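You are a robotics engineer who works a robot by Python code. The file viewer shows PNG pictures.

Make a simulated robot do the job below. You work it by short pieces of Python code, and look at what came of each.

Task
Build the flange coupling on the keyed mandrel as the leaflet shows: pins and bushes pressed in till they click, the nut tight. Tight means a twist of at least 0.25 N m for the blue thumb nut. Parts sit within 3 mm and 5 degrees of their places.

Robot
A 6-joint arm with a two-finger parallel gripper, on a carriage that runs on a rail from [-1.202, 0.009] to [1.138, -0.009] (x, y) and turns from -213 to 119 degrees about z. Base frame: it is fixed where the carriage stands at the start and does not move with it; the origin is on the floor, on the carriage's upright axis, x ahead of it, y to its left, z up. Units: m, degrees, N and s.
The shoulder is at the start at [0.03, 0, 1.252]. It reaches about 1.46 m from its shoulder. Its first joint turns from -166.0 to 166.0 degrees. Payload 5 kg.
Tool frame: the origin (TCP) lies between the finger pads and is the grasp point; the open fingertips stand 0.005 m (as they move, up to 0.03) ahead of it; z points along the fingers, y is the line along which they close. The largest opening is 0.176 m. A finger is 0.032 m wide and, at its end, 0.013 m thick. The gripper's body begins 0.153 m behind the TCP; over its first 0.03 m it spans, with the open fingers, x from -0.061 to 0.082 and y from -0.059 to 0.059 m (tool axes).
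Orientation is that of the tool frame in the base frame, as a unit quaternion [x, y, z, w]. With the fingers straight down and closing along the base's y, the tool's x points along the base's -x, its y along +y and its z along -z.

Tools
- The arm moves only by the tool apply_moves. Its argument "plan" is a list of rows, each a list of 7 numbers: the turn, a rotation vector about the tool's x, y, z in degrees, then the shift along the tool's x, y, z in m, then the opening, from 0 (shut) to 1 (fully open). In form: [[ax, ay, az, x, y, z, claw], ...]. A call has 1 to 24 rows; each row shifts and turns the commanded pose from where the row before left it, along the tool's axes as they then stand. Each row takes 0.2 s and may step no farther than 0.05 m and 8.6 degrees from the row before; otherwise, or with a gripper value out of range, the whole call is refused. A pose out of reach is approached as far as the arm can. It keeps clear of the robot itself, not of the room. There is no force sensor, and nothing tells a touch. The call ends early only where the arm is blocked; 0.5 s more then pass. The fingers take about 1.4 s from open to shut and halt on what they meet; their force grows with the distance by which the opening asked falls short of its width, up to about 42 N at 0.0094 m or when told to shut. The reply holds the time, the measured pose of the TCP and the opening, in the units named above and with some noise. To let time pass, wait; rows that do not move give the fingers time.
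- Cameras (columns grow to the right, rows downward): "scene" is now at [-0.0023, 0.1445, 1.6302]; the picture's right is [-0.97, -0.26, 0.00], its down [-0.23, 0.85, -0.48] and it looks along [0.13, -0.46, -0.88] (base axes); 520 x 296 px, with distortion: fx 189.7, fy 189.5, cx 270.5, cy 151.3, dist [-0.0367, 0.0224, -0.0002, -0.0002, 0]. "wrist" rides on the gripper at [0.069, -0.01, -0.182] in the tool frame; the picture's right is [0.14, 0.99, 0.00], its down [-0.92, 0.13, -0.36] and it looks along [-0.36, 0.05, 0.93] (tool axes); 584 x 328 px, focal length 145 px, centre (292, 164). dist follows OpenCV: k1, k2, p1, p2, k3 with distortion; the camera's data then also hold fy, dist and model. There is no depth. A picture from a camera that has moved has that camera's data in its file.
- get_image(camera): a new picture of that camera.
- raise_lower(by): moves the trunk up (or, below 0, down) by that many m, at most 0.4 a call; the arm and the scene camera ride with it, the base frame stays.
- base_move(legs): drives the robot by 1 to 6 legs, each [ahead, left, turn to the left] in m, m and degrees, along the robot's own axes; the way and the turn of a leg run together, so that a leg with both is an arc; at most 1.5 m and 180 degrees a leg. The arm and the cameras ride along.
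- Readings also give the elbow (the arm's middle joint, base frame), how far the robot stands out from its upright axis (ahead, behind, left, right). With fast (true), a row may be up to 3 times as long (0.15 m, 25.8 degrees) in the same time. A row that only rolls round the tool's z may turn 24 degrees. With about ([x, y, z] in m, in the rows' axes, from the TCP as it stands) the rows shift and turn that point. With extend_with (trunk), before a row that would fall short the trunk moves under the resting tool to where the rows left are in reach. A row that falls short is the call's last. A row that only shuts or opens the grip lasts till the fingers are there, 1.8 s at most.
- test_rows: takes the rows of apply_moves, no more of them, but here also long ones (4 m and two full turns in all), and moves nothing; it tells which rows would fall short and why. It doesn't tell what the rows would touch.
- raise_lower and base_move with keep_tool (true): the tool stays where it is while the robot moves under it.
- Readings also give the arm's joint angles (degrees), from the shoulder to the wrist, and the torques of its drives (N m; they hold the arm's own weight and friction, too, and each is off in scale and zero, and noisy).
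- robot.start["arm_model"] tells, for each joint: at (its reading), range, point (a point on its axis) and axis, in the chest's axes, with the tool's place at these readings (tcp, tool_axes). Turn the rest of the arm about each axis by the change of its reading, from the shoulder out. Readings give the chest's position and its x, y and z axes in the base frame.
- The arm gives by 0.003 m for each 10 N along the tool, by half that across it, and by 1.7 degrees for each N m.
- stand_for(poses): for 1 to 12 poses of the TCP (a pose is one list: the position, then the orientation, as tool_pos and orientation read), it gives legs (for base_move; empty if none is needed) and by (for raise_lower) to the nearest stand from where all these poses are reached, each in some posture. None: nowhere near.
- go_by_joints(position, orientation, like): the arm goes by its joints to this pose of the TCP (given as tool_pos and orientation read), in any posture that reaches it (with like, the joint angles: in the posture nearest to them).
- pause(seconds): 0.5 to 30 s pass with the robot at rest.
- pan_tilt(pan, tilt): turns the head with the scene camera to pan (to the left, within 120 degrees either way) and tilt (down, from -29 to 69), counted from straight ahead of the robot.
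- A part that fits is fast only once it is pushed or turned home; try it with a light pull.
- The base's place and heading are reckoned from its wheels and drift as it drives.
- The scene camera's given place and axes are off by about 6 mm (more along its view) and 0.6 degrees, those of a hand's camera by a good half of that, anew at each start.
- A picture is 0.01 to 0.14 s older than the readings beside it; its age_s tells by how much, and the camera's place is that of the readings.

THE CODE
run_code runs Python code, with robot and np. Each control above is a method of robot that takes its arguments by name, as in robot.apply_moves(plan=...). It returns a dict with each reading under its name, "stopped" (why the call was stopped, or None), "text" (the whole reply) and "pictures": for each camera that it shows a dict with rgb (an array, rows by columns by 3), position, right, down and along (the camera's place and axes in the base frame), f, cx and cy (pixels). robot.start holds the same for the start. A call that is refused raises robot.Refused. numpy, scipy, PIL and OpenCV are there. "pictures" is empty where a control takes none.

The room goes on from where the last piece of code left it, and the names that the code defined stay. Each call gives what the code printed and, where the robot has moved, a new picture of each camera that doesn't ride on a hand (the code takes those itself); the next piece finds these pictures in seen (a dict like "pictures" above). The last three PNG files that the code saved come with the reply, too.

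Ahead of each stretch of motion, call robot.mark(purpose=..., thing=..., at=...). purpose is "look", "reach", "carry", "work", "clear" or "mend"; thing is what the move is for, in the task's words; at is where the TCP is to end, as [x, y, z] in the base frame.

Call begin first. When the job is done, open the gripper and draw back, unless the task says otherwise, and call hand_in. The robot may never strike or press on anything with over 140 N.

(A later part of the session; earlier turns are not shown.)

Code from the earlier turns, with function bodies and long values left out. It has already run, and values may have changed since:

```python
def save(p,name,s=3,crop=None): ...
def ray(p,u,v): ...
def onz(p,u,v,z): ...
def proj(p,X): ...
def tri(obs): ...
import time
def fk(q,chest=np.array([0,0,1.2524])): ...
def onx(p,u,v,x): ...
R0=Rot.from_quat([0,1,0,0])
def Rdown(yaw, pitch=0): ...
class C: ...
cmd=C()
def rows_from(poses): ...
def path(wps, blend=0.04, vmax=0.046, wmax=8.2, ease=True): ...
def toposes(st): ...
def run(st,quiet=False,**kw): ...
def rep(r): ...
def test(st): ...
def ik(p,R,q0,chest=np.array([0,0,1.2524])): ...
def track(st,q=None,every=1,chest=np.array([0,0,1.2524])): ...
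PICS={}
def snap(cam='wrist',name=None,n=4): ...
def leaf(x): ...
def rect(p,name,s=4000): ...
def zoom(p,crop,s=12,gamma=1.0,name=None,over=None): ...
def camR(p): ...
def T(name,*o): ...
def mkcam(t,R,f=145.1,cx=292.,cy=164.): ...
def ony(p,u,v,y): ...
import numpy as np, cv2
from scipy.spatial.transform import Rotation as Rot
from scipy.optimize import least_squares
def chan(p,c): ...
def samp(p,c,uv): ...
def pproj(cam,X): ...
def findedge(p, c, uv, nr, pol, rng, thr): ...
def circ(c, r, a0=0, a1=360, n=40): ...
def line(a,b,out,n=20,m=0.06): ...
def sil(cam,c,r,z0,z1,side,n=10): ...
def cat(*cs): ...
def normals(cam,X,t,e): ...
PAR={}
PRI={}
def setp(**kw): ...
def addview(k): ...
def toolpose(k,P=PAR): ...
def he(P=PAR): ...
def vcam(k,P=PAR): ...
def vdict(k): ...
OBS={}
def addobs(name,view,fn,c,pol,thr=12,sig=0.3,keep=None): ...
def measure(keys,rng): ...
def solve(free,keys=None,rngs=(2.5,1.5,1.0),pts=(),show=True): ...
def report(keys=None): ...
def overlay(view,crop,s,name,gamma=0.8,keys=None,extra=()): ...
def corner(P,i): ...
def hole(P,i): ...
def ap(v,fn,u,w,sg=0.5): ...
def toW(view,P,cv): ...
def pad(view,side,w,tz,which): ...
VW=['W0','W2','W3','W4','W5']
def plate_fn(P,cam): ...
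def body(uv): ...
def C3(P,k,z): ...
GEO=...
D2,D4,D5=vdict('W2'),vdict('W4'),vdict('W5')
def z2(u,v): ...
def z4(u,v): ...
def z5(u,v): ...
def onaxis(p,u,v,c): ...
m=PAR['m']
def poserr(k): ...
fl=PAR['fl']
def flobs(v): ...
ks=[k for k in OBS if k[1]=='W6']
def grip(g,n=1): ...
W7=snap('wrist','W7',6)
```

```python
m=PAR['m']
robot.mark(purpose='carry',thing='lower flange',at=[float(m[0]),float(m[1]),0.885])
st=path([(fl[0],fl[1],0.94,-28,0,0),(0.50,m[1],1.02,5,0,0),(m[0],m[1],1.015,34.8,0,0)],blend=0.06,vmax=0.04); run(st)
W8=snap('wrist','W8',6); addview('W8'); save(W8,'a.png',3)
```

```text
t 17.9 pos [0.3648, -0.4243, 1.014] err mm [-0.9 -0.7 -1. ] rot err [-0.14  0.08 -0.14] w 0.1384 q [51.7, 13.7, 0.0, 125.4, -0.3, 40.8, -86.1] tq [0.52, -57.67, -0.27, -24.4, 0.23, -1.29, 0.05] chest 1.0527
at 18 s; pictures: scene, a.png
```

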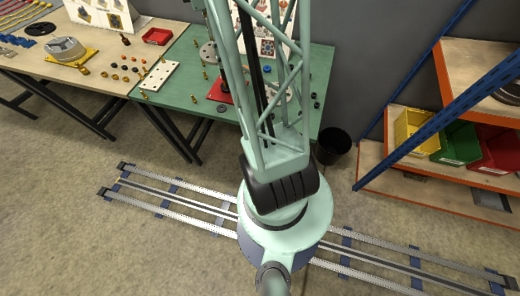

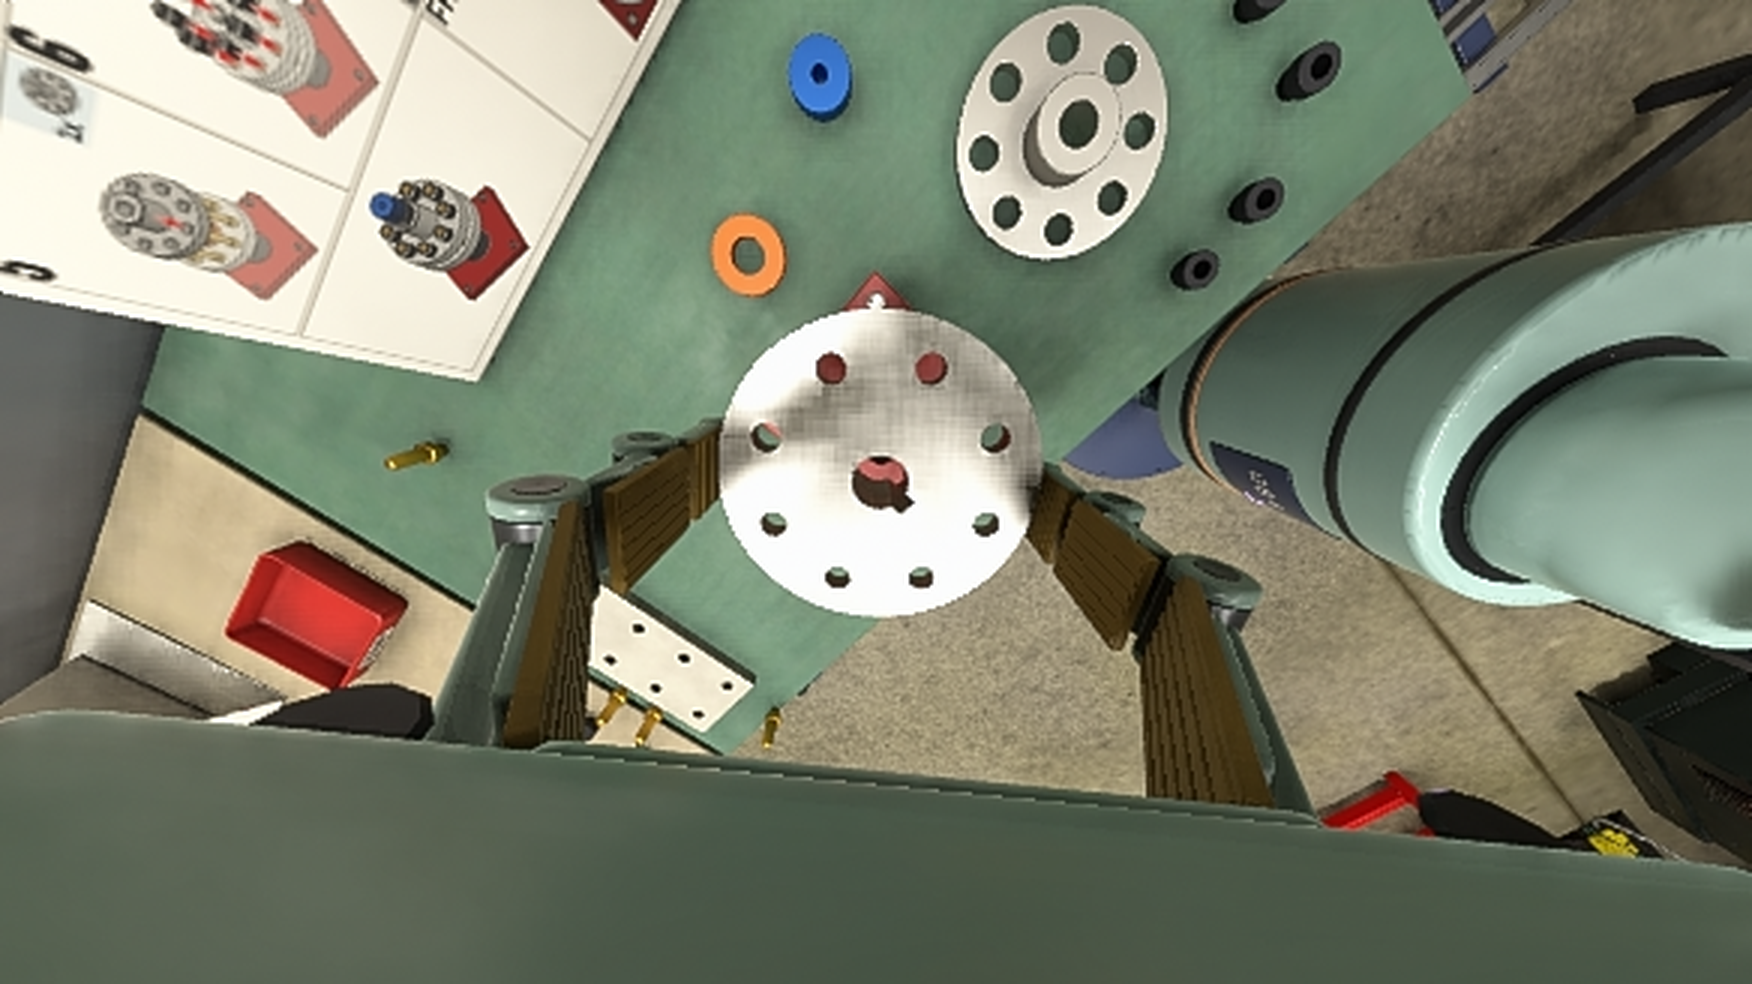

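```python
D8=vdict('W8')
X=T('f2 hub',(D8,1079/3,124/3),(vdict('W0'),200+773/8,170+510/8))
hs=[onz(D8,u/3,v/3,0.831) for u,v in [(1063,42),(1121,64),(1138,131),(1111,199),(1058,230),(1007,213),(984,153),(1005,81)]]
c=np.mean(hs,0); print(c,[(round(np.linalg.norm(h-c),4),round(np.degrees(np.arctan2(*(h-c)[1::-1])),1)) for h in hs])
a0=np.degrees(np.angle(np.mean([np.exp(8j*np.arctan2(*(h-c)[1::-1])) for h in hs])))/8
setp(f2=c[:2],zf2=0.831,f2yaw=a0,rh2=0.0095,rhub=0.025,zhub2=0.857,rbore2=0.0125,rf2=0.070)
def hole2(P,i):
    a=np.radians(P['f2yaw'][0]+45*i); return np.array([*(P['f2']+P['rb'][0]*np.array([np.cos(a),np.sin(a)])),P['zf2'][0]])
def f2obs(v,hub=True):
    addobs('f2rim',v,lambda P,cam:circ(C3(P,'f2','zf2'),P['rf2'][0],n=60),'R',-1,40)
    addobs('f2holes',v,lambda P,cam:cat(*[circ(hole2(P,i),P['rh2'][0],n=14) for i in range(8)]),'R',1,40)
    if hub: addobs('f2bore',v,lambda P,cam:circ(C3(P,'f2','zhub2'),P['rbore2'][0],n=20),'R',1,40)
def smallobs(v,which=('ring','nut','wash')):
    if 'ring' in which:
        addobs('ringo',v,lambda P,cam:circ(P['ring'],P['rring'][0]),'R',-1,25)
        addobs('ringi',v,lambda P,cam:circ(P['ring'],P['rringi'][0],n=20),'R',1,25)
    if 'nut' in which: addobs('nuto',v,lambda P,cam:circ(P['nut'],P['rnut'][0]),'B',-1,15)
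    if 'wash' in which: addobs('washo',v,lambda P,cam:circ(P['wash'],P['rwash'][0]),'B',-1,10)
for v in ('W2','W4'): smallobs(v,('nut',))
f2obs('W8'); f2obs('W2',False); f2obs('W4',False); f2obs('W0'); smallobs('W8',('ring','nut')); smallobs('W0',('nut',))
def plate_dense(P,cam):
    cs=[]
    for i in range(4):
        a,b=corner(P,i),corner(P,i+1); o=(a+b)/2-np.array([*P['m'],P['zp'][0]]); cs.append(line(a,b,o/np.linalg.norm(o),40,0.02))
    return cat(*cs)
addobs('plate','W8',plate_dense,'RG',-1,20,keep=lambda uv,X,cam:uv[:,1]<101)
addobs('plate','W6',plate_fn,'R',-1,20)
F2=['f2','zf2','f2yaw','rh2','zhub2','rbore2','rf2']
solve(F2,[k for k in OBS if k[0].startswith('f2')],(3,2,1),show=False)
VW=['W0','W2','W3','W4','W5','W6','W8']; CAL=['het','her','f']+[k+s for k in VW for s in 'tr']
s=solve(CAL+GEO+F2,None,(2,1,1)); report([k for k in OBS if k[1] in('W8','W0') or k[0][:2] in('f2','nu')])
overlay('W8',(220,0,420,130),8,'a.png')
```

```text
f2 hub [ 0.1476 -0.4561  0.8565] [0.001, 0.001]
[ 0.1491 -0.4554  0.831 ] [(np.float64(0.0523), np.float64(-130.6)), (np.float64(0.0524), np.float64(-175.9)), (np.float64(0.0514), np.float64(139.3)), (np.float64(0.052), np.float64(93.5)), (np.float64(0.0521), np.float64(49.2)), (np.float64(0.052), np.float64(4.9)), (np.float64(0.0515), np.float64(-40.8)), (np.float64(0.0523), np.float64(-86.0))]
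het [-0.00519, 0.00036, 0.00532] +- [0.00015, 0.0002, 0.00036]
her [0.1791, 0.10673, 0.10274] +- [0.04748, 0.04801, 0.03431]
f [145.07382] +- [0.08846]
W0t [6e-05, -6e-05, 0.00012] +- [0.00038, 0.00038, 0.00039]
W0r [-0.0086, -0.05176, -0.01161] +- [0.06194, 0.05455, 0.05668]
W2t [-0.0003, 0.00096, -0.00034] +- [0.00032, 0.00031, 0.00033]
W2r [-0.05711, 0.00678, 0.03025] +- [0.04983, 0.04504, 0.03849]
W3t [0.0, -0.0, 0.0] +- [0.0004, 0.0004, 0.0004]
W3r [0.0, -0.0, 0.0] +- [0.07, 0.07, 0.07]
W4t [0.00084, 0.00029, 7e-05] +- [0.00025, 0.00024, 0.00023]
W4r [0.00657, -0.01738, 0.03962] +- [0.0563, 0.05213, 0.03602]
W5t [2e-05, -0.00012, 9e-05] +- [0.00025, 0.00024, 0.00026]
W5r [0.06042, -0.0301, -0.02239] +- [0.06073, 0.05494, 0.03837]
W6t [-0.00022, 0.00038, -2e-05] +- [0.00025, 0.00025, 0.00024]
W6r [0.01355, -0.04462, -0.01098] +- [0.06553, 0.05717, 0.04832]
W8t [-0.0004, -0.00145, 7e-05] +- [0.00027, 0.00028, 0.0003]
W8r [-0.15959, 0.0101, 0.03168] +- [0.05833, 0.05694, 0.04573]
m [0.36584, -0.42324] +- [0.00023, 0.00023]
pyaw [-0.35092] +- [0.07663]
ph [0.07397] +- [7e-05]
zp [0.82745] +- [0.00028]
fl [0.6246, -0.42589] +- [0.00029, 0.00024]
zf [0.85671] +- [0.00023]
fyaw [2.35799] +- [0.07091]
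rb [0.05217] +- [7e-05]
nut [0.23223, -0.5989, 0.83601] +- [0.00029, 0.00029, 0.00045]
hw [0.01599] +- [5e-05]
tipz [0.00429] +- [0.00033]
tipz5 [0.00993] +- [0.00042]
rf [0.07033] +- [0.0001]
rh [0.00592] +- [4e-05]
rbore [0.01226] +- [7e-05]
rcol [0.0298] +- [0.0001]
zcol [0.84706] +- [0.00051]
ring [0.34693, -0.57444, 0.82616] +- [0.00025, 0.00025, 0.00035]
rring [0.02683] +- [7e-05]
rringi [0.01259] +- [8e-05]
rnut [0.01892] +- [7e-05]
wash [0.35043, -0.31478, 0.82369] +- [0.00029, 0.00035, 0.00051]
rwash [0.02072] +- [0.00011]
f2 [0.1478, -0.45704] +- [0.00029, 0.00029]
zf2 [0.82981] +- [0.00038]
f2yaw [4.31385] +- [0.08874]
rh2 [0.01018] +- [5e-05]
zhub2 [0.85801] +- [0.00047]
rbore2 [0.01218] +- [0.00012]
rf2 [0.07027] +- [9e-05]
('nuto', 'W2') 40 / 40 mean -0.23 rms 0.30
('nuto', 'W4') 40 / 40 mean 0.24 rms 0.31
('f2rim', 'W8') 58 / 60 mean 0.02 rms 0.16
('f2holes', 'W8') 112 / 112 mean -0.06 rms 0.15
('f2bore', 'W8') 20 / 20 mean -0.04 rms 0.13
('f2rim', 'W2') 27 / 60 mean -0.06 rms 0.16
('f2holes', 'W2') 51 / 112 mean 0.08 rms 0.22
('f2rim', 'W4') 13 / 60 mean 0.09 rms 0.19
('f2holes', 'W4') 7 / 112 mean -0.14 rms 0.18
('f2rim', 'W0') 60 / 60 mean -0.02 rms 0.14
('f2holes', 'W0') 102 / 112 mean 0.24 rms 0.32
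('f2bore', 'W0') 20 / 20 mean 0.23 rms 0.29
('ringo', 'W8') 40 / 40 mean 0.13 rms 0.24
('ringi', 'W8') 20 / 20 mean -0.08 rms 0.16
('nuto', 'W8') 39 / 40 mean -0.03 rms 0.20
('nuto', 'W0') 38 / 40 mean 0.18 rms 0.51
('plate', 'W8') 16 / 160 mean -0.53 rms 0.54
at 18 s; pictures: a.png
```

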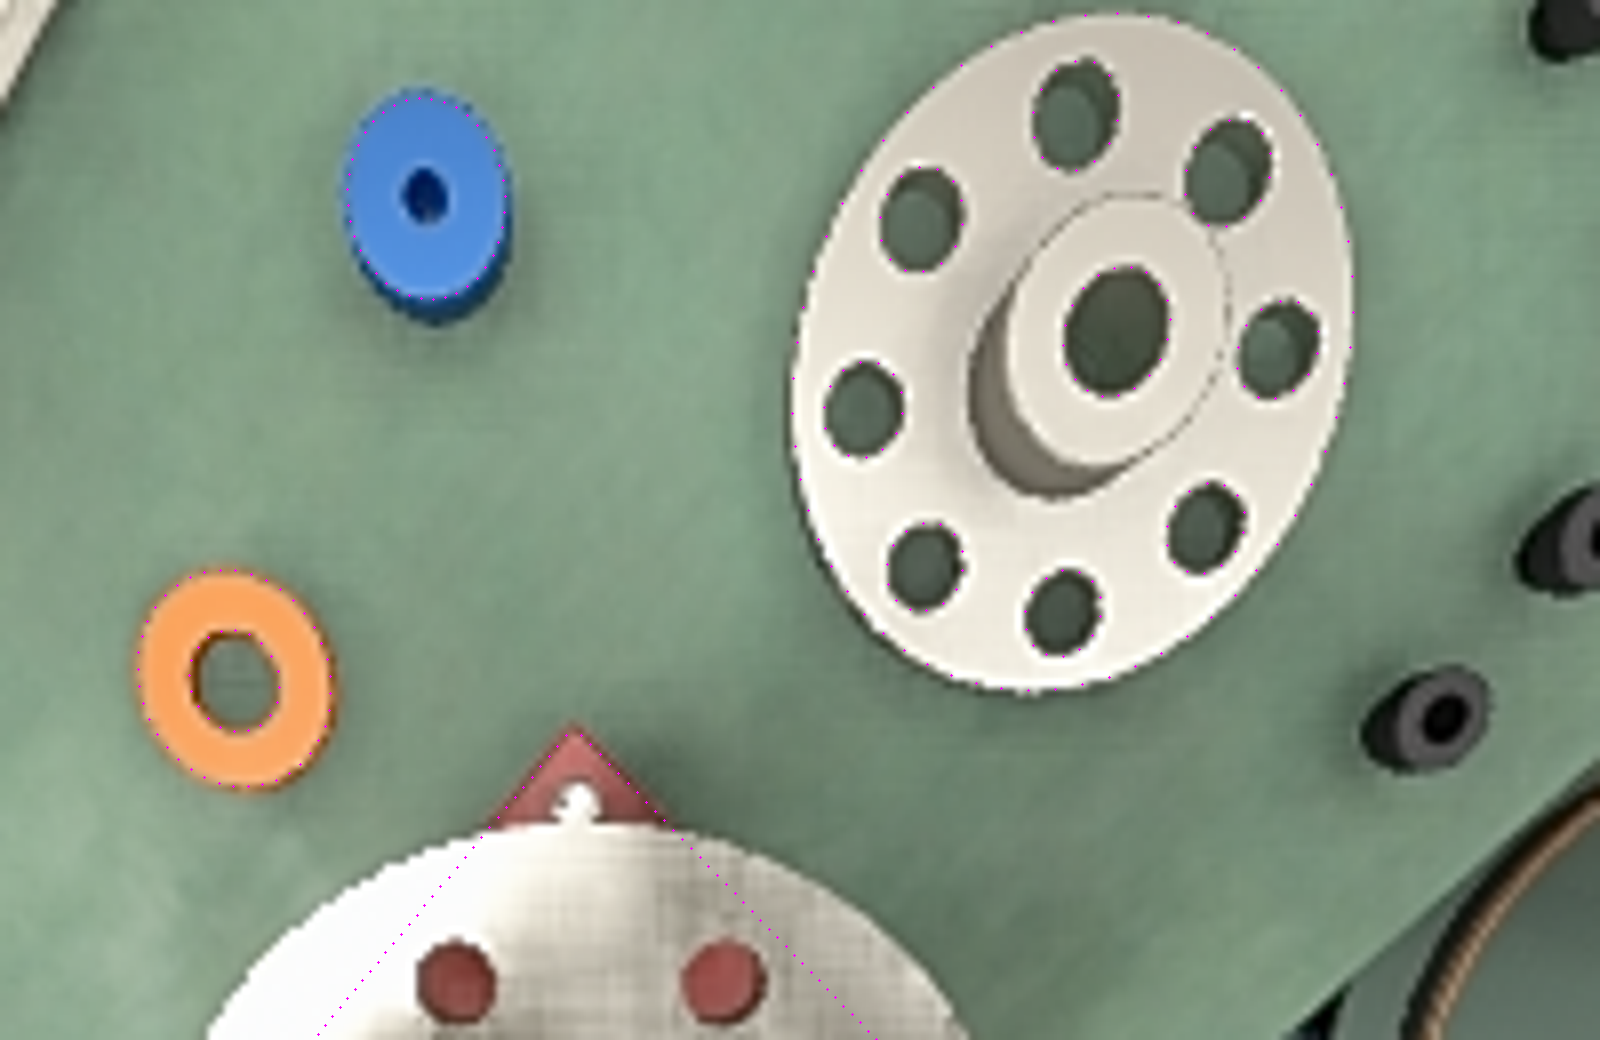

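```python
def solve(free,keys=None,rngs=(2.5,1.5,1.0),pts=(),show=True,sb=0.15):
    keys=list(OBS) if keys is None else keys
    idx=np.r_[0,np.cumsum([len(PAR[k]) for k in free])]
    views={OBS[k]['view'] for k in keys}|{q[0] for q in pts}
    def unpack(x):
        P=dict(PAR)
        for k,a,b in zip(free,idx[:-1],idx[1:]): P[k]=x[a:b]
        return P
    def res(x):
        P=unpack(x); cams={v:vcam(v,P) for v in views}; out=[]
        for key in keys:
            o=OBS[key]
            if not o['ok'].any(): continue
            cam=cams[o['view']]; uv=pproj(cam,o['fn'](P,cam)[0])
            r=((uv-o['uv'])*o['nr']).sum(1)[o['ok']]; w=o.get('w'); w=np.ones(len(r)) if w is None or len(w)!=len(r) else w
            s_=o.get('sb',sb); b=(w*r).sum()/(w.sum()+(o['sig']/s_)**2); r=(r-b)/o['sig']; o['_r']=r
            out.append(np.sign(r)*np.sqrt(np.log1p(r*r))); out.append([b/s_])
        for v,fn,uv,sg in pts: out.append((pproj(cams[v],fn(P))-uv)/sg)
        for k in free:
            if k in PRI: out.append((P[k]-PRI[k][0])/PRI[k][1])
        return np.concatenate(out)
    for j,rng in enumerate(rngs):
        measure(keys,rng); x0=np.concatenate([PAR[k] for k in free])
        for key in keys: OBS[key]['w']=None
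        if j>0:
            res(x0)
            for key in keys:
                if OBS[key]['ok'].any(): OBS[key]['w']=1/(1+OBS[key]['_r']**2)
        s=least_squares(res,x0,x_scale='jac',max_nfev=20,ftol=1e-5); PAR.update(unpack(s.x))
    sc=np.linalg.norm(s.jac,axis=0)+1e-12; J=s.jac/sc; sd=np.sqrt(np.diag(np.linalg.pinv(J.T@J)))/sc
    if show:
        for k,a,b in zip(free,idx[:-1],idx[1:]):
            if show is True or k in show: print(k,np.round(PAR[k],5).tolist(),'+-',np.round(sd[a:b],5).tolist())
    return s
_addview=addview
def addview(k):
    _addview(k); PRI[k+'t']=(np.zeros(3),0.0007); PRI[k+'r']=(np.zeros(3),0.08)
for k in VW: PRI[k+'t']=(np.zeros(3),0.0007); PRI[k+'r']=(np.zeros(3),0.08)
OBS[('plate','W8')]['c']='R'; OBS[('plate','W8')]['thr']=8
t0=time.time(); s=solve(CAL+GEO+F2,None,(1,1)); print(time.time()-t0)
# held things: pose in the tool-up frame
def held(view,name,P):
    t,R=toolpose(view,P); U=R*R0.inv(); return t+U.apply(P[name+'p']), U*Rot.from_rotvec([*P[name+'tilt'],0],degrees=True)*Rot.from_euler('z',P[name+'yaw'][0],degrees=True)
def onheld(view,name,f):
    def fn(P,cam):
        t,R=held(view,name,P); M=R.as_matrix(); cv=f(P); return cv[0]@M.T+t,cv[1]@M.T,cv[2]@M.T
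    return fn
def holes_local(P,r,z=0,n=12): return cat(*[circ([P['rb'][0]*np.cos(np.radians(45*i)),P['rb'][0]*np.sin(np.radians(45*i)),z],r,n=n) for i in range(8)])
def heldfl(v):
    setp(**{v+'Hp':[0,0,0],v+'Htilt':[0,0],v+'Hyaw':32.3})
    addobs('Hrim',v,onheld(v,v+'H',lambda P:circ([0,0,0],P['rf'][0],n=80)),'L',-1,30)
    addobs('Hholes',v,onheld(v,v+'H',lambda P:holes_local(P,P['rh'][0])),'L',1,30)
    addobs('Hbore',v,onheld(v,v+'H',lambda P:circ([0,0,0],P['rbore'][0],60,350,20)),'L',1,30)
    ks=[('Hrim',v),('Hholes',v),('Hbore',v)]; solve([v+'Hp',v+'Htilt',v+'Hyaw'],ks); report(ks)
    for k in ks: HOBS[k]=OBS.pop(k)
HOBS={}
heldfl('W7'); heldfl('W8'); poserr('W8')
t,R=held('W8','W8H',PAR); print('top',t,'bottom',t+R.apply([0,0,-0.038]),R.as_euler('xyz',degrees=True),'m',PAR['m'])
```

```text
het [-0.00507, 0.00043, 0.00577] +- [0.00019, 0.00026, 0.00047]
her [0.19166, 0.05942, 0.11072] +- [0.05949, 0.0589, 0.0491]
f [145.05146] +- [0.09252]
W0t [-3e-05, -0.00012, 0.00039] +- [0.00065, 0.00063, 0.00065]
W0r [-0.03648, -0.06357, 0.00477] +- [0.07205, 0.06546, 0.06632]
W2t [-0.00022, 0.00141, -0.00064] +- [0.0005, 0.00047, 0.00049]
W2r [-0.03166, -0.03357, 0.02471] +- [0.06079, 0.05455, 0.04477]
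W3t [0.0, 0.0, -0.0] +- [0.0007, 0.0007, 0.0007]
W3r [0.0, 0.0, -0.0] +- [0.08, 0.08, 0.08]
W4t [0.00095, 0.00047, -2e-05] +- [0.00037, 0.00036, 0.00036]
W4r [-0.00611, 0.01735, 0.03675] +- [0.06603, 0.06205, 0.04083]
W5t [-3e-05, -0.0001, 0.00019] +- [0.00041, 0.00039, 0.00039]
W5r [0.04032, -0.01996, -0.02088] +- [0.06957, 0.06609, 0.04394]
W6t [-0.00023, 0.00033, 6e-05] +- [0.00041, 0.00041, 0.00037]
W6r [0.01509, -0.0297, -0.00982] +- [0.07373, 0.06742, 0.05773]
W8t [-0.00045, -0.00198, -9e-05] +- [0.00041, 0.00041, 0.00044]
W8r [-0.07781, 0.01083, -0.00491] +- [0.06923, 0.06867, 0.0516]
m [0.36603, -0.42314] +- [0.00037, 0.00035]
pyaw [-0.40424] +- [0.08414]
ph [0.07398] +- [0.00015]
zp [0.82736] +- [0.00046]
fl [0.62448, -0.42589] +- [0.00047, 0.00039]
zf [0.85685] +- [0.00045]
fyaw [2.3497] +- [0.07871]
rb [0.05205] +- [8e-05]
nut [0.23249, -0.59862, 0.83605] +- [0.00042, 0.00042, 0.0006]
hw [0.01599] +- [8e-05]
tipz [0.00467] +- [0.00042]
tipz5 [0.01032] +- [0.00062]
rf [0.07016] +- [0.00017]
rh [0.00603] +- [0.00012]
rbore [0.01224] +- [0.00015]
rcol [0.02969] +- [0.0002]
zcol [0.84695] +- [0.00062]
ring [0.34701, -0.57426, 0.82611] +- [0.00038, 0.00038, 0.00052]
rring [0.02685] +- [0.00016]
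rringi [0.01258] +- [0.00016]
rnut [0.01883] +- [0.00017]
wash [0.35066, -0.31485, 0.82361] +- [0.00042, 0.00049, 0.00064]
rwash [0.02076] +- [0.00022]
f2 [0.14822, -0.45705] +- [0.00045, 0.00042]
zf2 [0.82984] +- [0.00056]
f2yaw [4.32371] +- [0.09482]
rh2 [0.01022] +- [0.00015]
zhub2 [0.85797] +- [0.00062]
rbore2 [0.01212] +- [0.00026]
rf2 [0.07008] +- [0.00019]
22.800974369049072
W7Hp [-0.0003, 0.00023, 0.00089] +- [8e-05, 6e-05, 0.00022]
W7Htilt [-0.4051, 0.05035] +- [0.191, 0.20793]
W7Hyaw [31.98209] +- [0.07609]
('Hrim', 'W7') 61 / 80 mean 0.03 rms 0.17
('Hholes', 'W7') 96 / 96 mean -0.04 rms 0.16
('Hbore', 'W7') 20 / 20 mean -0.08 rms 0.17
W8Hp [-0.00015, 0.00018, -0.00198] +- [8e-05, 6e-05, 0.00023]
W8Htilt [-0.26718, -0.11733] +- [0.19166, 0.20074]
W8Hyaw [30.04206] +- [0.08167]
('Hrim', 'W8') 73 / 80 mean -0.08 rms 0.26
('Hholes', 'W8') 94 / 96 mean -0.01 rms 0.21
('Hbore', 'W8') 20 / 20 mean -0.09 rms 0.19
W8 tool [ 0.3642 -0.4261  1.0142] -cmd mm [-1.49 -2.43 -0.85] rot [-0.23  0.15 -0.12]
top [ 0.364  -0.426   1.0122] bottom [ 0.364  -0.4262  0.9742] [-0.2475  0.3048 64.7246] m [ 0.366  -0.4231]
at 18 s; pictures: none, as the robot has not moved
```

```python
W9=snap('wrist','W9',6); addview('W9'); print(W9['position'],W8['position'])
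def marks(v,which=('ring','nut'),f2=True,plate=None):
    if f2: f2obs(v)
    smallobs(v,which)
    if plate is not None: addobs('plate',v,plate_dense,'R',-1,10,keep=plate)
def locate(v,rngs=(3,1.5,1),rep_=False):
    ks=[k for k in OBS if k[1]==v]; solve([v+'t',v+'r'],ks,rngs)
    if rep_: report(ks)
    poserr(v)
marks('W9',plate=lambda uv,X,cam:uv[:,1]<101); locate('W9',rep_=True); heldfl('W9')
t,R=held('W9','W9H',PAR); print('top',t,'bottom',t+R.apply([0,0,-0.038]),R.as_euler('xyz',degrees=True),'m',PAR['m'])
d=np.abs(W9['f32']-W8['f32']).mean(2); print(d.mean(),d.max())
zoom(W9,(235,95,355,215),10,0.8,'a.png')
```

```text
[ 0.314  -0.4713  1.1969] [ 0.314  -0.4713  1.1969]
W9t [-0.00046, -0.00198, -9e-05] +- [0.00024, 0.00027, 0.00027]
W9r [-0.07726, 0.01051, -0.00387] +- [0.06493, 0.06036, 0.02945]
('f2rim', 'W9') 57 / 60 mean 0.00 rms 0.16
('f2holes', 'W9') 112 / 112 mean -0.02 rms 0.14
('f2bore', 'W9') 20 / 20 mean -0.06 rms 0.14
('ringo', 'W9') 40 / 40 mean 0.15 rms 0.23
('ringi', 'W9') 20 / 20 mean -0.07 rms 0.13
('nuto', 'W9') 39 / 40 mean -0.05 rms 0.21
('plate', 'W9') 14 / 160 mean 0.27 rms 0.28
W9 tool [ 0.3642 -0.4261  1.0141] -cmd mm [-1.49 -2.43 -0.85] rot [-0.23  0.15 -0.12]
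W9Hp [-0.00015, 0.00018, -0.00197] +- [8e-05, 7e-05, 0.00023]
W9Htilt [-0.26034, -0.12712] +- [0.19231, 0.20146]
W9Hyaw [30.0398] +- [0.08201]
('Hrim', 'W9') 73 / 80 mean -0.09 rms 0.26
('Hholes', 'W9') 94 / 96 mean -0.00 rms 0.21
('Hbore', 'W9') 20 / 20 mean -0.09 rms 0.20
top [ 0.364  -0.426   1.0122] bottom [ 0.364  -0.4262  0.9742] [-0.2465  0.2923 64.7234] m [ 0.366  -0.4231]
1.4016799 4.7222238
at 18 s; pictures: a.png
```

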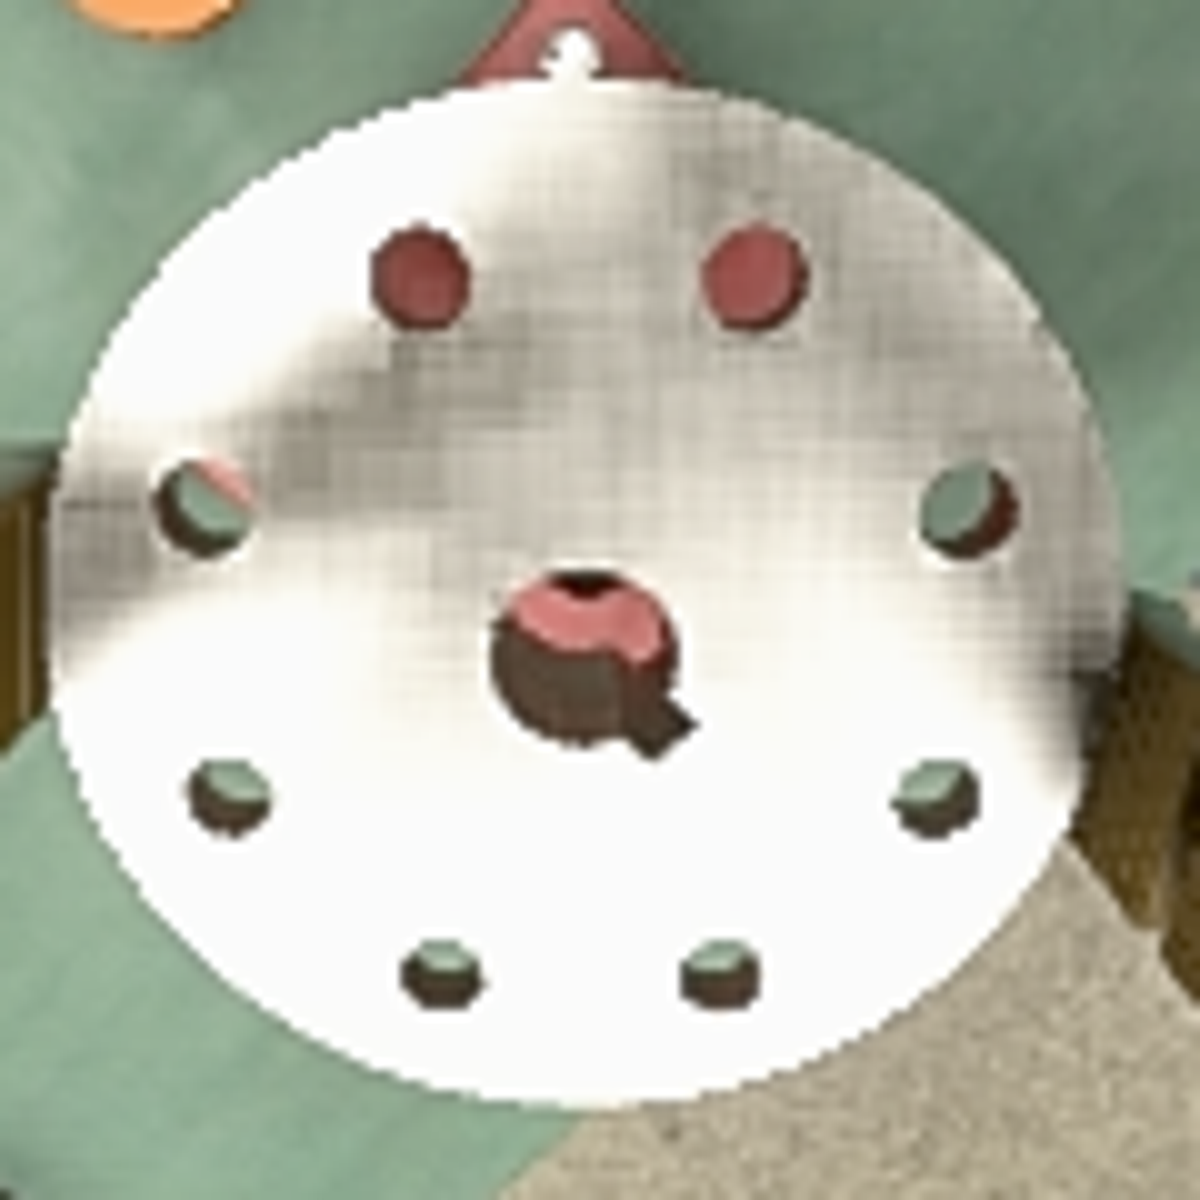

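```python
setp(kwa=22.5,kww=0.0035,kwd=0.0175)
def kw(P):
    a=np.radians(P['kwa'][0]); e=np.array([np.cos(a),np.sin(a),0]); t=np.array([-e[1],e[0],0]); w=P['kww'][0]; d=P['kwd'][0]
    return cat(line(e*0.0128+t*w,e*0.0162+t*w,t,4,0),line(e*0.0128-t*w,e*0.0162-t*w,-t,4,0),line(e*d-t*w*.6,e*d+t*w*.6,e,4,0))
for v in ('W7','W8'): addobs('kw',v,onheld(v,v+'H',kw),'L',1,30)
ks=[('kw','W7'),('kw','W8')]; solve(['kwa','kww','kwd'],ks,(1.5,1)); [OBS.pop(k) for k in ks]
d=PAR['m']-t[:2]; dy=(PAR['pyaw'][0]+90-22.5)-R.as_euler('xyz',degrees=True)[2]; print(d,dy)
x,y=cmd.p[:2]+d
run(path([(x,y,1.003,cmd.yaw+dy,0,0),(x,y,0.982,cmd.yaw+dy,0,0)],blend=0.005,vmax=0.015))
W10=snap('wrist','W10',6); addview('W10'); marks('W10',plate=lambda uv,X,cam:uv[:,1]<100); locate('W10',rep_=True); heldfl('W10')
t,R=held('W10','W10H',PAR); print('top',t,'bottom',t+R.apply([0,0,-0.038]),R.as_euler('xyz',degrees=True),'m',PAR['m'])
overlay('W10',(200,0,440,215),6,'a.png')
```

```text
kwa [22.8696] +- [0.42753]
kww [0.00436] +- [0.00018]
kwd [0.01721] +- [0.00022]
[0.0021 0.0029] 2.372405663609385
t 19.1 pos [0.3678, -0.4214, 0.9828] err mm [ 0.  -0.6  0.8] rot err [ 0.11  0.04 -0.09] w 0.1384 q [51.4, 15.9, 0.0, 127.2, 0.1, 36.9, -88.6] tq [0.86, -58.49, 0.28, -24.48, 0.36, -0.98, 0.18] chest 1.0527
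W10t [-0.00013, -0.00141, -0.00017] +- [0.0002, 0.00023, 0.00025]
W10r [-0.039, 0.03005, 0.06565] +- [0.06615, 0.05934, 0.02827]
('f2rim', 'W10') 46 / 60 mean 0.03 rms 0.13
('f2holes', 'W10') 104 / 112 mean -0.00 rms 0.16
('f2bore', 'W10') 20 / 20 mean -0.09 rms 0.14
('ringo', 'W10') 40 / 40 mean 0.09 rms 0.18
('ringi', 'W10') 20 / 20 mean -0.10 rms 0.14
('nuto', 'W10') 27 / 40 mean 0.00 rms 0.17
('plate', 'W10') 20 / 160 mean 0.22 rms 0.23
W10 tool [ 0.3673 -0.4226  0.9825] -cmd mm [-0.41 -1.86  0.48] rot [ 0.08  0.06 -0.  ]
W10Hp [-0.00015, 0.00019, -0.00203] +- [8e-05, 6e-05, 0.00023]
W10Htilt [-0.27364, -0.1715] +- [0.18674, 0.19615]
W10Hyaw [30.01872] +- [0.08062]
('Hrim', 'W10') 77 / 80 mean -0.10 rms 0.23
('Hholes', 'W10') 94 / 96 mean -0.01 rms 0.20
('Hbore', 'W10') 20 / 20 mean -0.05 rms 0.16
top [ 0.3671 -0.4226  0.9805] bottom [ 0.3673 -0.4226  0.9425] [-0.2389 -0.0635 67.1894] m [ 0.366  -0.4231]
at 19 s; pictures: scene, a.png
```

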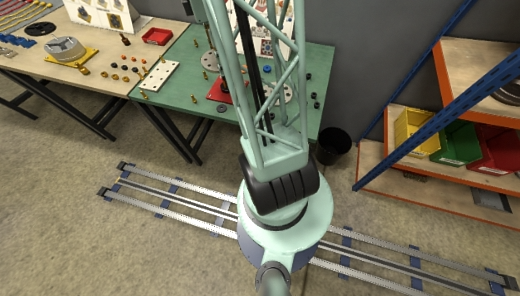

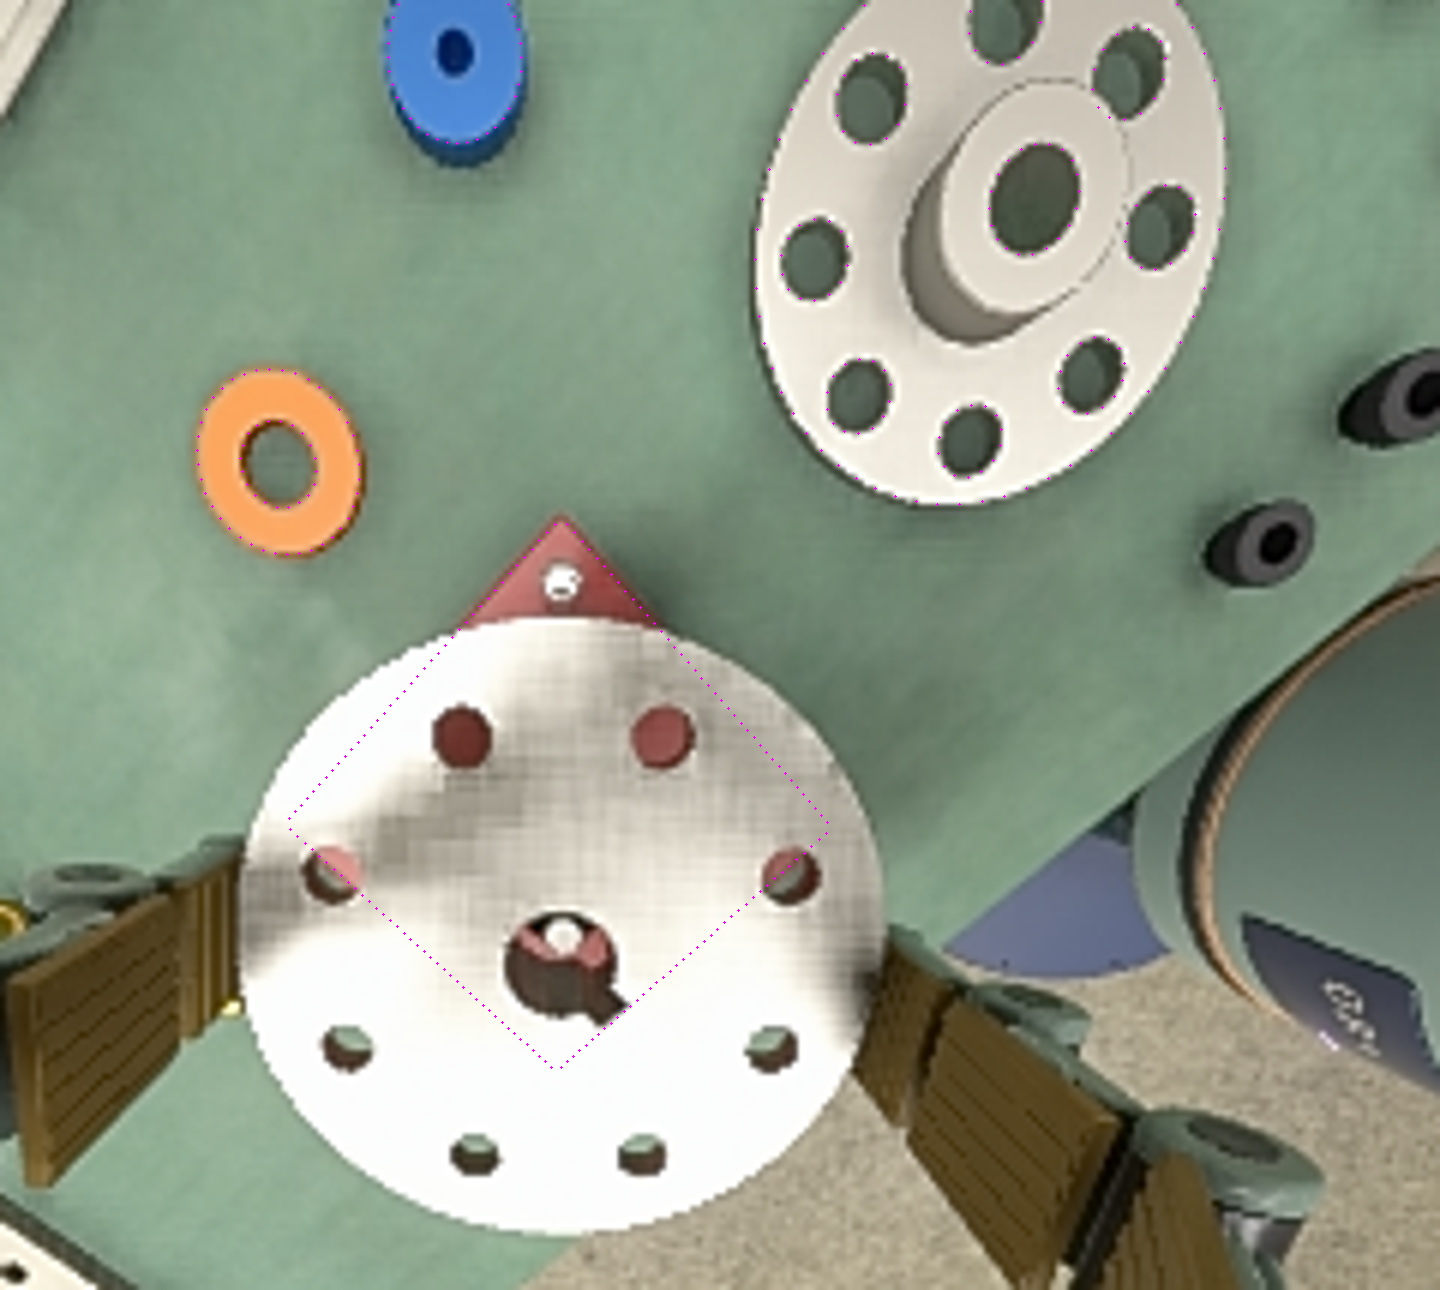

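```python
print('stud',onz(vdict('W10'),200+562/6,935/6,0.9625))
x,y=cmd.p[:2]+np.array([-0.0012,-0.0005])
run(path([(x,y,0.977,cmd.yaw,0,0),(x,y,0.955,cmd.yaw,0,0)],blend=0.003,vmax=0.007))
if abs(cmd.last['tool_pos'][2]-cmd.p[2])<0.002:
    run(path([(x,y,0.915,cmd.yaw,0,0)],vmax=0.009))
W11=snap('wrist','W11',4); addview('W11'); marks('W11',('ring',),plate=lambda uv,X,cam:uv[:,1]<97); locate('W11',rep_=True); heldfl('W11')
t,R=held('W11','W11H',PAR); print('top',t,'bottom',t+R.apply([0,0,-0.038]),R.as_euler('xyz',degrees=True),'m',PAR['m'])
overlay('W11',(170,0,440,215),6,'a.png')
```

```text
stud [ 0.3658 -0.4232  0.9625]
t 20.7 pos [0.3674, -0.4221, 0.9559] err mm [ 0.8 -0.8  0.9] rot err [ 0.22  0.07 -0.09] w 0.1384 q [51.5, 18.0, 0.0, 128.7, 0.2, 33.4, -88.8] tq [0.6, -60.46, 0.86, -22.74, 0.26, -0.99, 0.3] chest 1.0527
t 22.3 pos [0.3657, -0.4213, 0.9147] err mm [-0.9 -0.  -0.3] rot err [ 0.11  0.04 -0.09] w 0.1384 q [51.5, 21.2, 0.0, 130.7, 0.2, 28.1, -88.7] tq [0.43, -61.87, 0.17, -21.15, 0.38, -0.49, 0.13] chest 1.0527
W11t [-0.00014, -0.00195, 0.0008] +- [0.00014, 0.00016, 0.00022]
W11r [-0.05975, -0.00368, 0.02375] +- [0.06766, 0.06018, 0.02773]
('f2rim', 'W11') 36 / 60 mean 0.07 rms 0.15
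('f2holes', 'W11') 70 / 112 mean -0.07 rms 0.21
('f2bore', 'W11') 12 / 20 mean -0.17 rms 0.21
('ringo', 'W11') 40 / 40 mean 0.07 rms 0.20
('ringi', 'W11') 20 / 20 mean -0.16 rms 0.24
('plate', 'W11') 18 / 160 mean 0.14 rms 0.15
W11 tool [ 0.366  -0.4226  0.9156] -cmd mm [-0.59 -1.29  0.55] rot [ 0.04  0.01 -0.03]
W11Hp [-0.00013, 0.00017, -0.00209] +- [8e-05, 6e-05, 0.00022]
W11Htilt [-0.22123, -0.19157] +- [0.18518, 0.19463]
W11Hyaw [30.02121] +- [0.0788]
('Hrim', 'W11') 78 / 80 mean -0.12 rms 0.24
('Hholes', 'W11') 96 / 96 mean 0.01 rms 0.18
('Hbore', 'W11') 13 / 20 mean -0.15 rms 0.27
top [ 0.3658 -0.4225  0.9135] bottom [ 0.3659 -0.4225  0.8755] [-0.2637 -0.0925 67.1648] m [ 0.366  -0.4231]
at 22 s; pictures: scene, a.png
```

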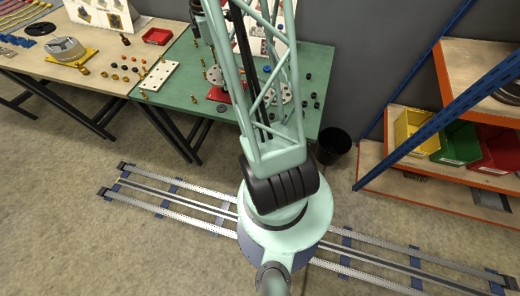

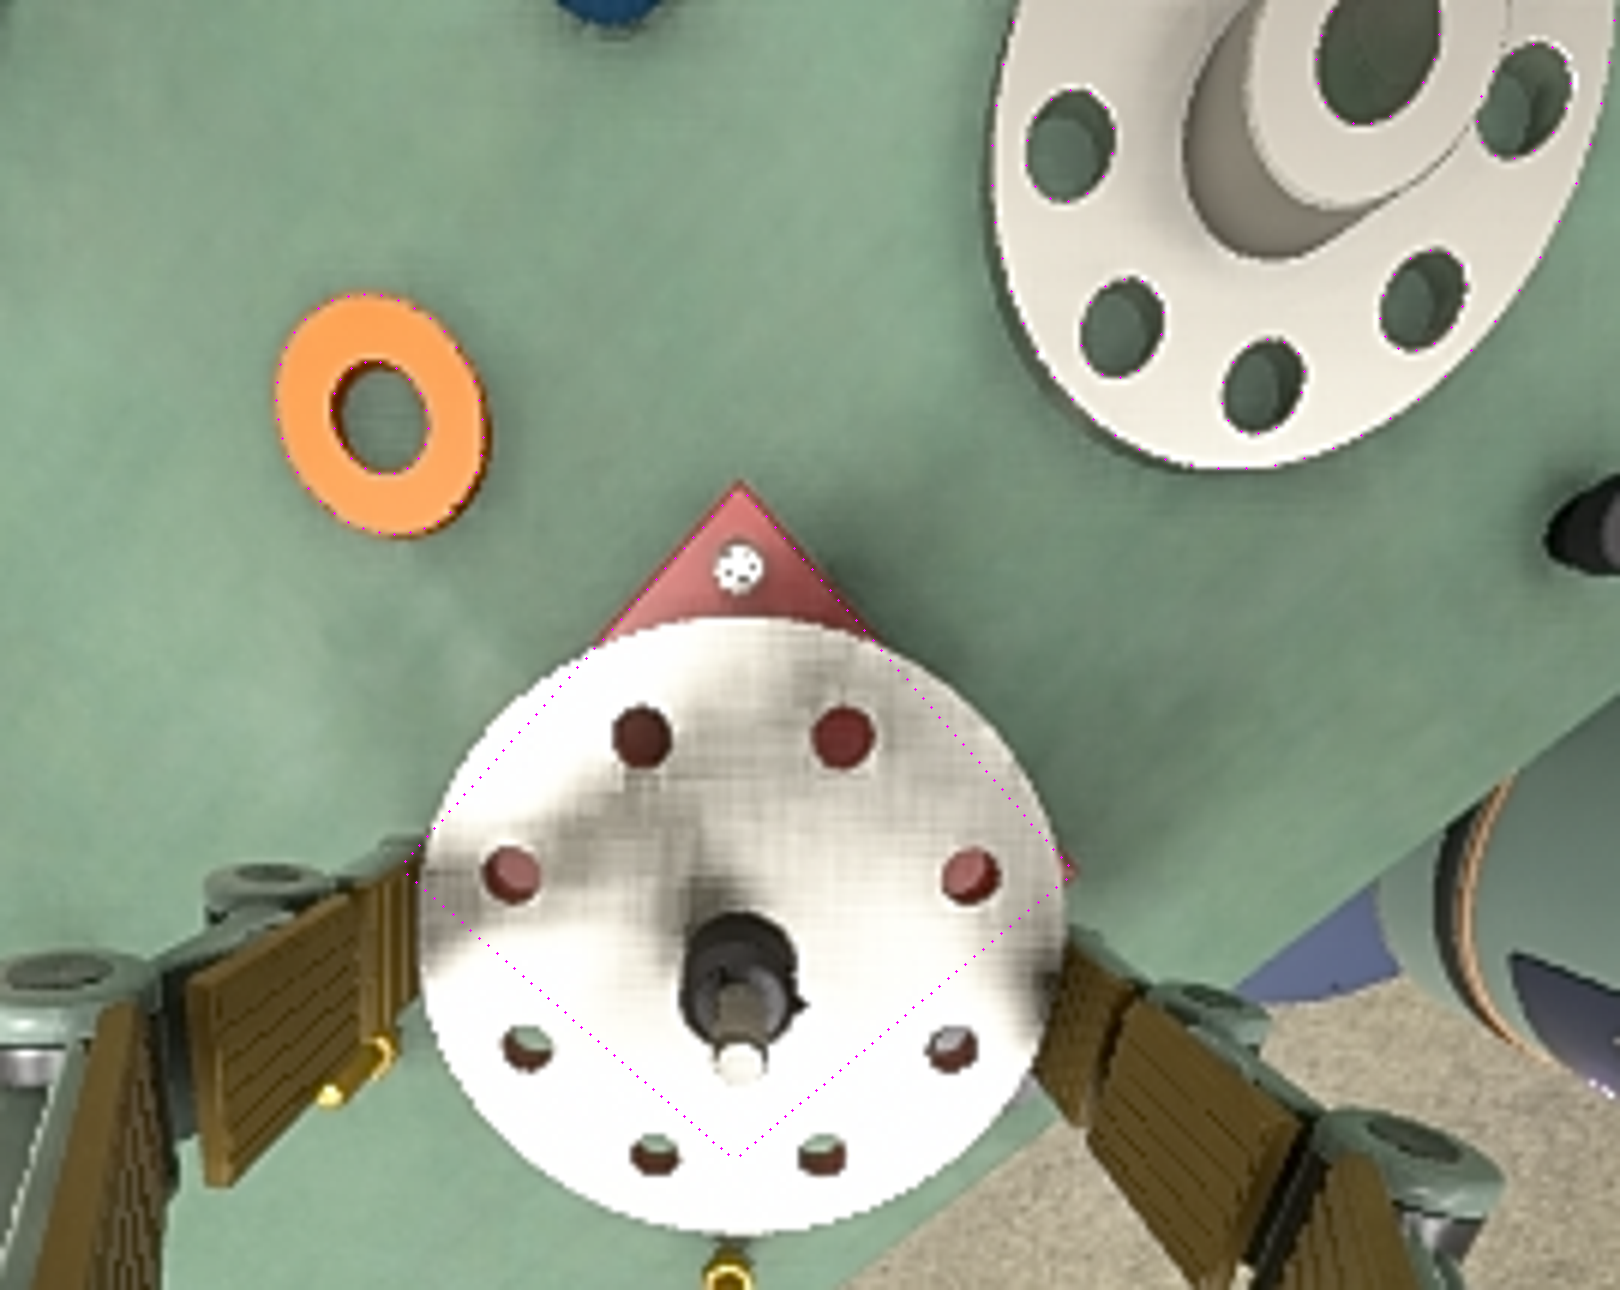

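```python
run(path([(x,y,0.8835,cmd.yaw,0,0)],vmax=0.008))
W12=snap('wrist','W12',4); addview('W12'); marks('W12',('ring',),plate=lambda uv,X,cam:uv[:,1]<97); locate('W12'); heldfl('W12')
t,R=held('W12','W12H',PAR); print('top',t,'bottom',t+R.apply([0,0,-0.038]),R.as_euler('xyz',degrees=True),'m',PAR['m'])
```

```text
t 23.7 pos [0.3665, -0.4216, 0.8917] err mm [-0.1 -0.3  8.2] rot err [ 0.22  0.07 -0.09] w 0.1384 q [51.5, 23.5, 0.0, 131.4, 0.2, 25.2, -88.7] tq [0.56, -49.85, -0.53, -15.98, 0.76, -0.78, 0.12] chest 1.0529
W12t [6e-05, -0.00162, -0.00027] +- [0.00012, 0.00014, 0.00021]
W12r [0.00557, 0.01319, 0.09874] +- [0.06692, 0.05979, 0.02677]
W12 tool [ 0.3666 -0.4235  0.8915] -cmd mm [ 0.03 -2.21  7.98] rot [0.2  0.08 0.01]
W12Hp [-0.00013, 0.00017, -0.00185] +- [8e-05, 6e-05, 0.00022]
W12Htilt [-0.05461, -0.04689] +- [0.18835, 0.19421]
W12Hyaw [30.04976] +- [0.08102]
('Hrim', 'W12') 79 / 80 mean -0.09 rms 0.25
('Hholes', 'W12') 96 / 96 mean 0.03 rms 0.19
('Hbore', 'W12') 13 / 20 mean -0.13 rms 0.19
top [ 0.3664 -0.4234  0.8896] bottom [ 0.3664 -0.4233  0.8516] [ 0.0806 -0.1702 67.2361] m [ 0.366  -0.4231]
at 24 s; pictures: scene
```

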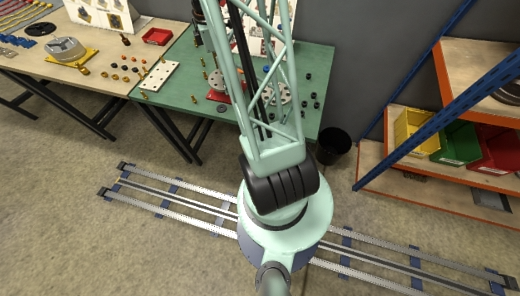

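```python
ZT=0.818
def rev(cam,t,M,prof,n=28,nl=6):
    # candidate outline points of a solid of revolution, origin t, axes M
    cl=((cam[0]-t)@M,)
    cs=[]
    for r,z in prof: cs.append(circ([0,0,z],r,n=n))
    for (r0,z0),(r1,z1) in zip(prof[:-1],prof[1:]):
        if abs(r0-r1)<1e-9 and abs(z1-z0)>0.006:
            for sd in (-1,1): cs.append(sil(cl,[0,0],r0,z0+0.1*(z1-z0),z1-0.1*(z1-z0),sd,nl))
    cv=cat(*cs); return cv[0]@M.T+t,cv[1]@M.T,cv[2]@M.T
def revmask(cam,t,M,prof,box=None,S=8):
    rings=[pproj(cam,circ([0,0,z],r,n=48)[0]@M.T+t) for r,z in prof]
    if box is None:
        a=np.concatenate(rings); box=np.r_[np.floor(a.min(0))-4,np.ceil(a.max(0))+4].astype(int); box=np.clip(box,-100,700)
    m=np.zeros(((box[3]-box[1])*S+1,(box[2]-box[0])*S+1),np.uint8)
    for a,b in zip(rings[:-1],rings[1:]):
        h=cv2.convexHull(np.round(((np.r_[a,b]-box[:2])*S-0.5)*16).astype(np.int32)); cv2.fillConvexPoly(m,h,1,cv2.LINE_8,4)
    def inside(uv):
        q=np.floor((uv-box[:2])*S).astype(int); ok=(q[:,0]>=0)&(q[:,1]>=0)&(q[:,0]<m.shape[1])&(q[:,1]<m.shape[0]); o=np.zeros(len(uv),bool); o[ok]=m[q[ok,1],q[ok,0]]>0; return o
    return inside
def addrev(name,v,posefn,proffn,c,pol,thr=15,extra=None):
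    fn=lambda P,cam:rev(cam,*posefn(P),proffn(P))
    def keep(uv,X,cam):
        X,t,e=fn(PAR,cam); uv,nr=normals(cam,X,t,e); ins=revmask(cam,*posefn(PAR),proffn(PAR))
        k=~ins(uv+0.25*nr)&~ins(uv+1.2*nr)&ins(uv-0.4*nr)&body(uv)
        return k&extra(uv,X,cam) if extra else k
    addobs(name,v,fn,c,pol,thr,keep=keep)
setp(pn=[0.0055,0.012,0.008,0.016,0.005,0.045,0.003,0.003])
PRI['pn']=(PAR['pn'].copy(),0.002)
def pinprof(P):
    rf,z0,rc,z1,rs,zt,ch,rt=P['pn']; return [(rf-0.001,0),(rf,0.002),(rf,z0),(rc,z0),(rc,z1),(rs,z1),(rs,zt-ch),(rt,zt)]
D6=vdict('W6'); D5=vdict('W5')
tips={1:(D5,90+447/5,1066/5),2:(D6,130+212/5,717/5),3:(D6,130+385/5,316/5),4:(D5,90+1200/5,91/5),5:(D6,130+1456/5,862/5),6:(D6,130+716/5,1245/5),7:(D6,130+1016/5,1247/5),8:(D6,130+1141/5,1200/5)}
for i,o in tips.items(): setp(**{f'pin{i}':onz(*o,0.863)[:2]}); print(i,PAR[f'pin{i}'])
def pinobs(i,v,extra=None): addrev(f'pin{i}',v,lambda P,i=i:(np.array([*P[f'pin{i}'],ZT]),np.eye(3)),pinprof,'B',1,20,extra)
for i,vs in {1:['W2','W3','W4','W8'],2:['W2','W4','W5','W6'],3:['W2','W4','W5','W6'],4:['W2','W4','W5'],5:['W5','W6','W8'],6:['W4','W5','W6'],7:['W5','W6'],8:['W5','W6']}.items():
    for v in vs: pinobs(i,v)
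PN=[f'pin{i}' for i in range(1,9)]; ks=[k for k in OBS if k[0].startswith('pin')]
solve(PN,ks,(2,1.5),show=False); solve(PN+['pn'],ks,(1,1)); report(ks)
def okpts(v,names=None):
    out=[]
    for k,o in OBS.items():
        if k[1]==v and 'ok' in o and (names is None or k[0].startswith(names)): cam=vcam(v); out.append(pproj(cam,o['fn'](PAR,cam)[0])[o['ok']])
    return out
zoom(PICS['W2'],(515,30,570,70),20,0.8,'a.png',okpts('W2')); zoom(PICS['W6'],(160,50,245,155),12,0.8,'b.png',okpts('W6')); zoom(PICS['W6'],(260,145,430,260),9,0.8,'c.png',okpts('W6'))
```

```text
1 [ 0.6531 -0.6821]
2 [ 0.5463 -0.5507]
3 [ 0.4936 -0.4668]
4 [ 0.4762 -0.3167]
5 [ 0.6958 -0.2806]
6 [ 0.7486 -0.5122]
7 [ 0.7854 -0.4227]
8 [ 0.7803 -0.3808]
pin1 [0.65387, -0.68596] +- [0.00015, 0.00012]
pin2 [0.54663, -0.55103] +- [6e-05, 8e-05]
pin3 [0.49419, -0.467] +- [7e-05, 6e-05]
pin4 [0.47677, -0.31706] +- [8e-05, 7e-05]
pin5 [0.69667, -0.2807] +- [0.0001, 9e-05]
pin6 [0.74942, -0.5129] +- [0.00017, 0.00012]
pin7 [0.78484, -0.42293] +- [0.00022, 9e-05]
pin8 [0.78137, -0.38099] +- [0.00017, 8e-05]
pn [0.00601, 0.01197, 0.00946, 0.01561, 0.00573, 0.04469, 0.00255, 0.00484] +- [8e-05, 0.00021, 8e-05, 0.00022, 6e-05, 0.00021, 0.00024, 0.00013]
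('pin1', 'W2') 12 / 248 mean -0.03 rms 0.61
('pin1', 'W3') 21 / 248 mean 0.22 rms 0.60
('pin1', 'W4') 86 / 248 mean -0.09 rms 0.31
('pin1', 'W8') 81 / 248 mean -0.01 rms 0.31
('pin2', 'W2') 79 / 248 mean -0.06 rms 0.24
('pin2', 'W4') 59 / 248 mean -0.17 rms 0.46
('pin2', 'W5') 66 / 248 mean -0.05 rms 0.36
('pin2', 'W6') 60 / 248 mean 0.11 rms 0.33
('pin3', 'W2') 68 / 248 mean -0.00 rms 0.23
('pin3', 'W4') 26 / 248 mean -0.43 rms 0.60
('pin3', 'W5') 47 / 248 mean -0.21 rms 0.41
('pin3', 'W6') 60 / 248 mean 0.13 rms 0.38
('pin4', 'W2') 73 / 248 mean -0.01 rms 0.32
('pin4', 'W4') 52 / 248 mean -0.27 rms 0.38
('pin4', 'W5') 55 / 248 mean 0.08 rms 0.49
('pin5', 'W5') 66 / 248 mean 0.09 rms 0.36
('pin5', 'W6') 69 / 248 mean 0.08 rms 0.40
('pin5', 'W8') 77 / 248 mean 0.15 rms 0.45
('pin6', 'W4') 76 / 248 mean 0.07 rms 0.63
('pin6', 'W5') 78 / 248 mean 0.21 rms 0.47
('pin6', 'W6') 53 / 248 mean 0.09 rms 0.52
('pin7', 'W5') 59 / 248 mean -0.15 rms 0.43
('pin7', 'W6') 49 / 248 mean 0.06 rms 0.51
('pin8', 'W5') 63 / 248 mean 0.00 rms 0.32
('pin8', 'W6') 67 / 248 mean 0.33 rms 0.66
at 24 s; pictures: a.png, b.png, c.png
```

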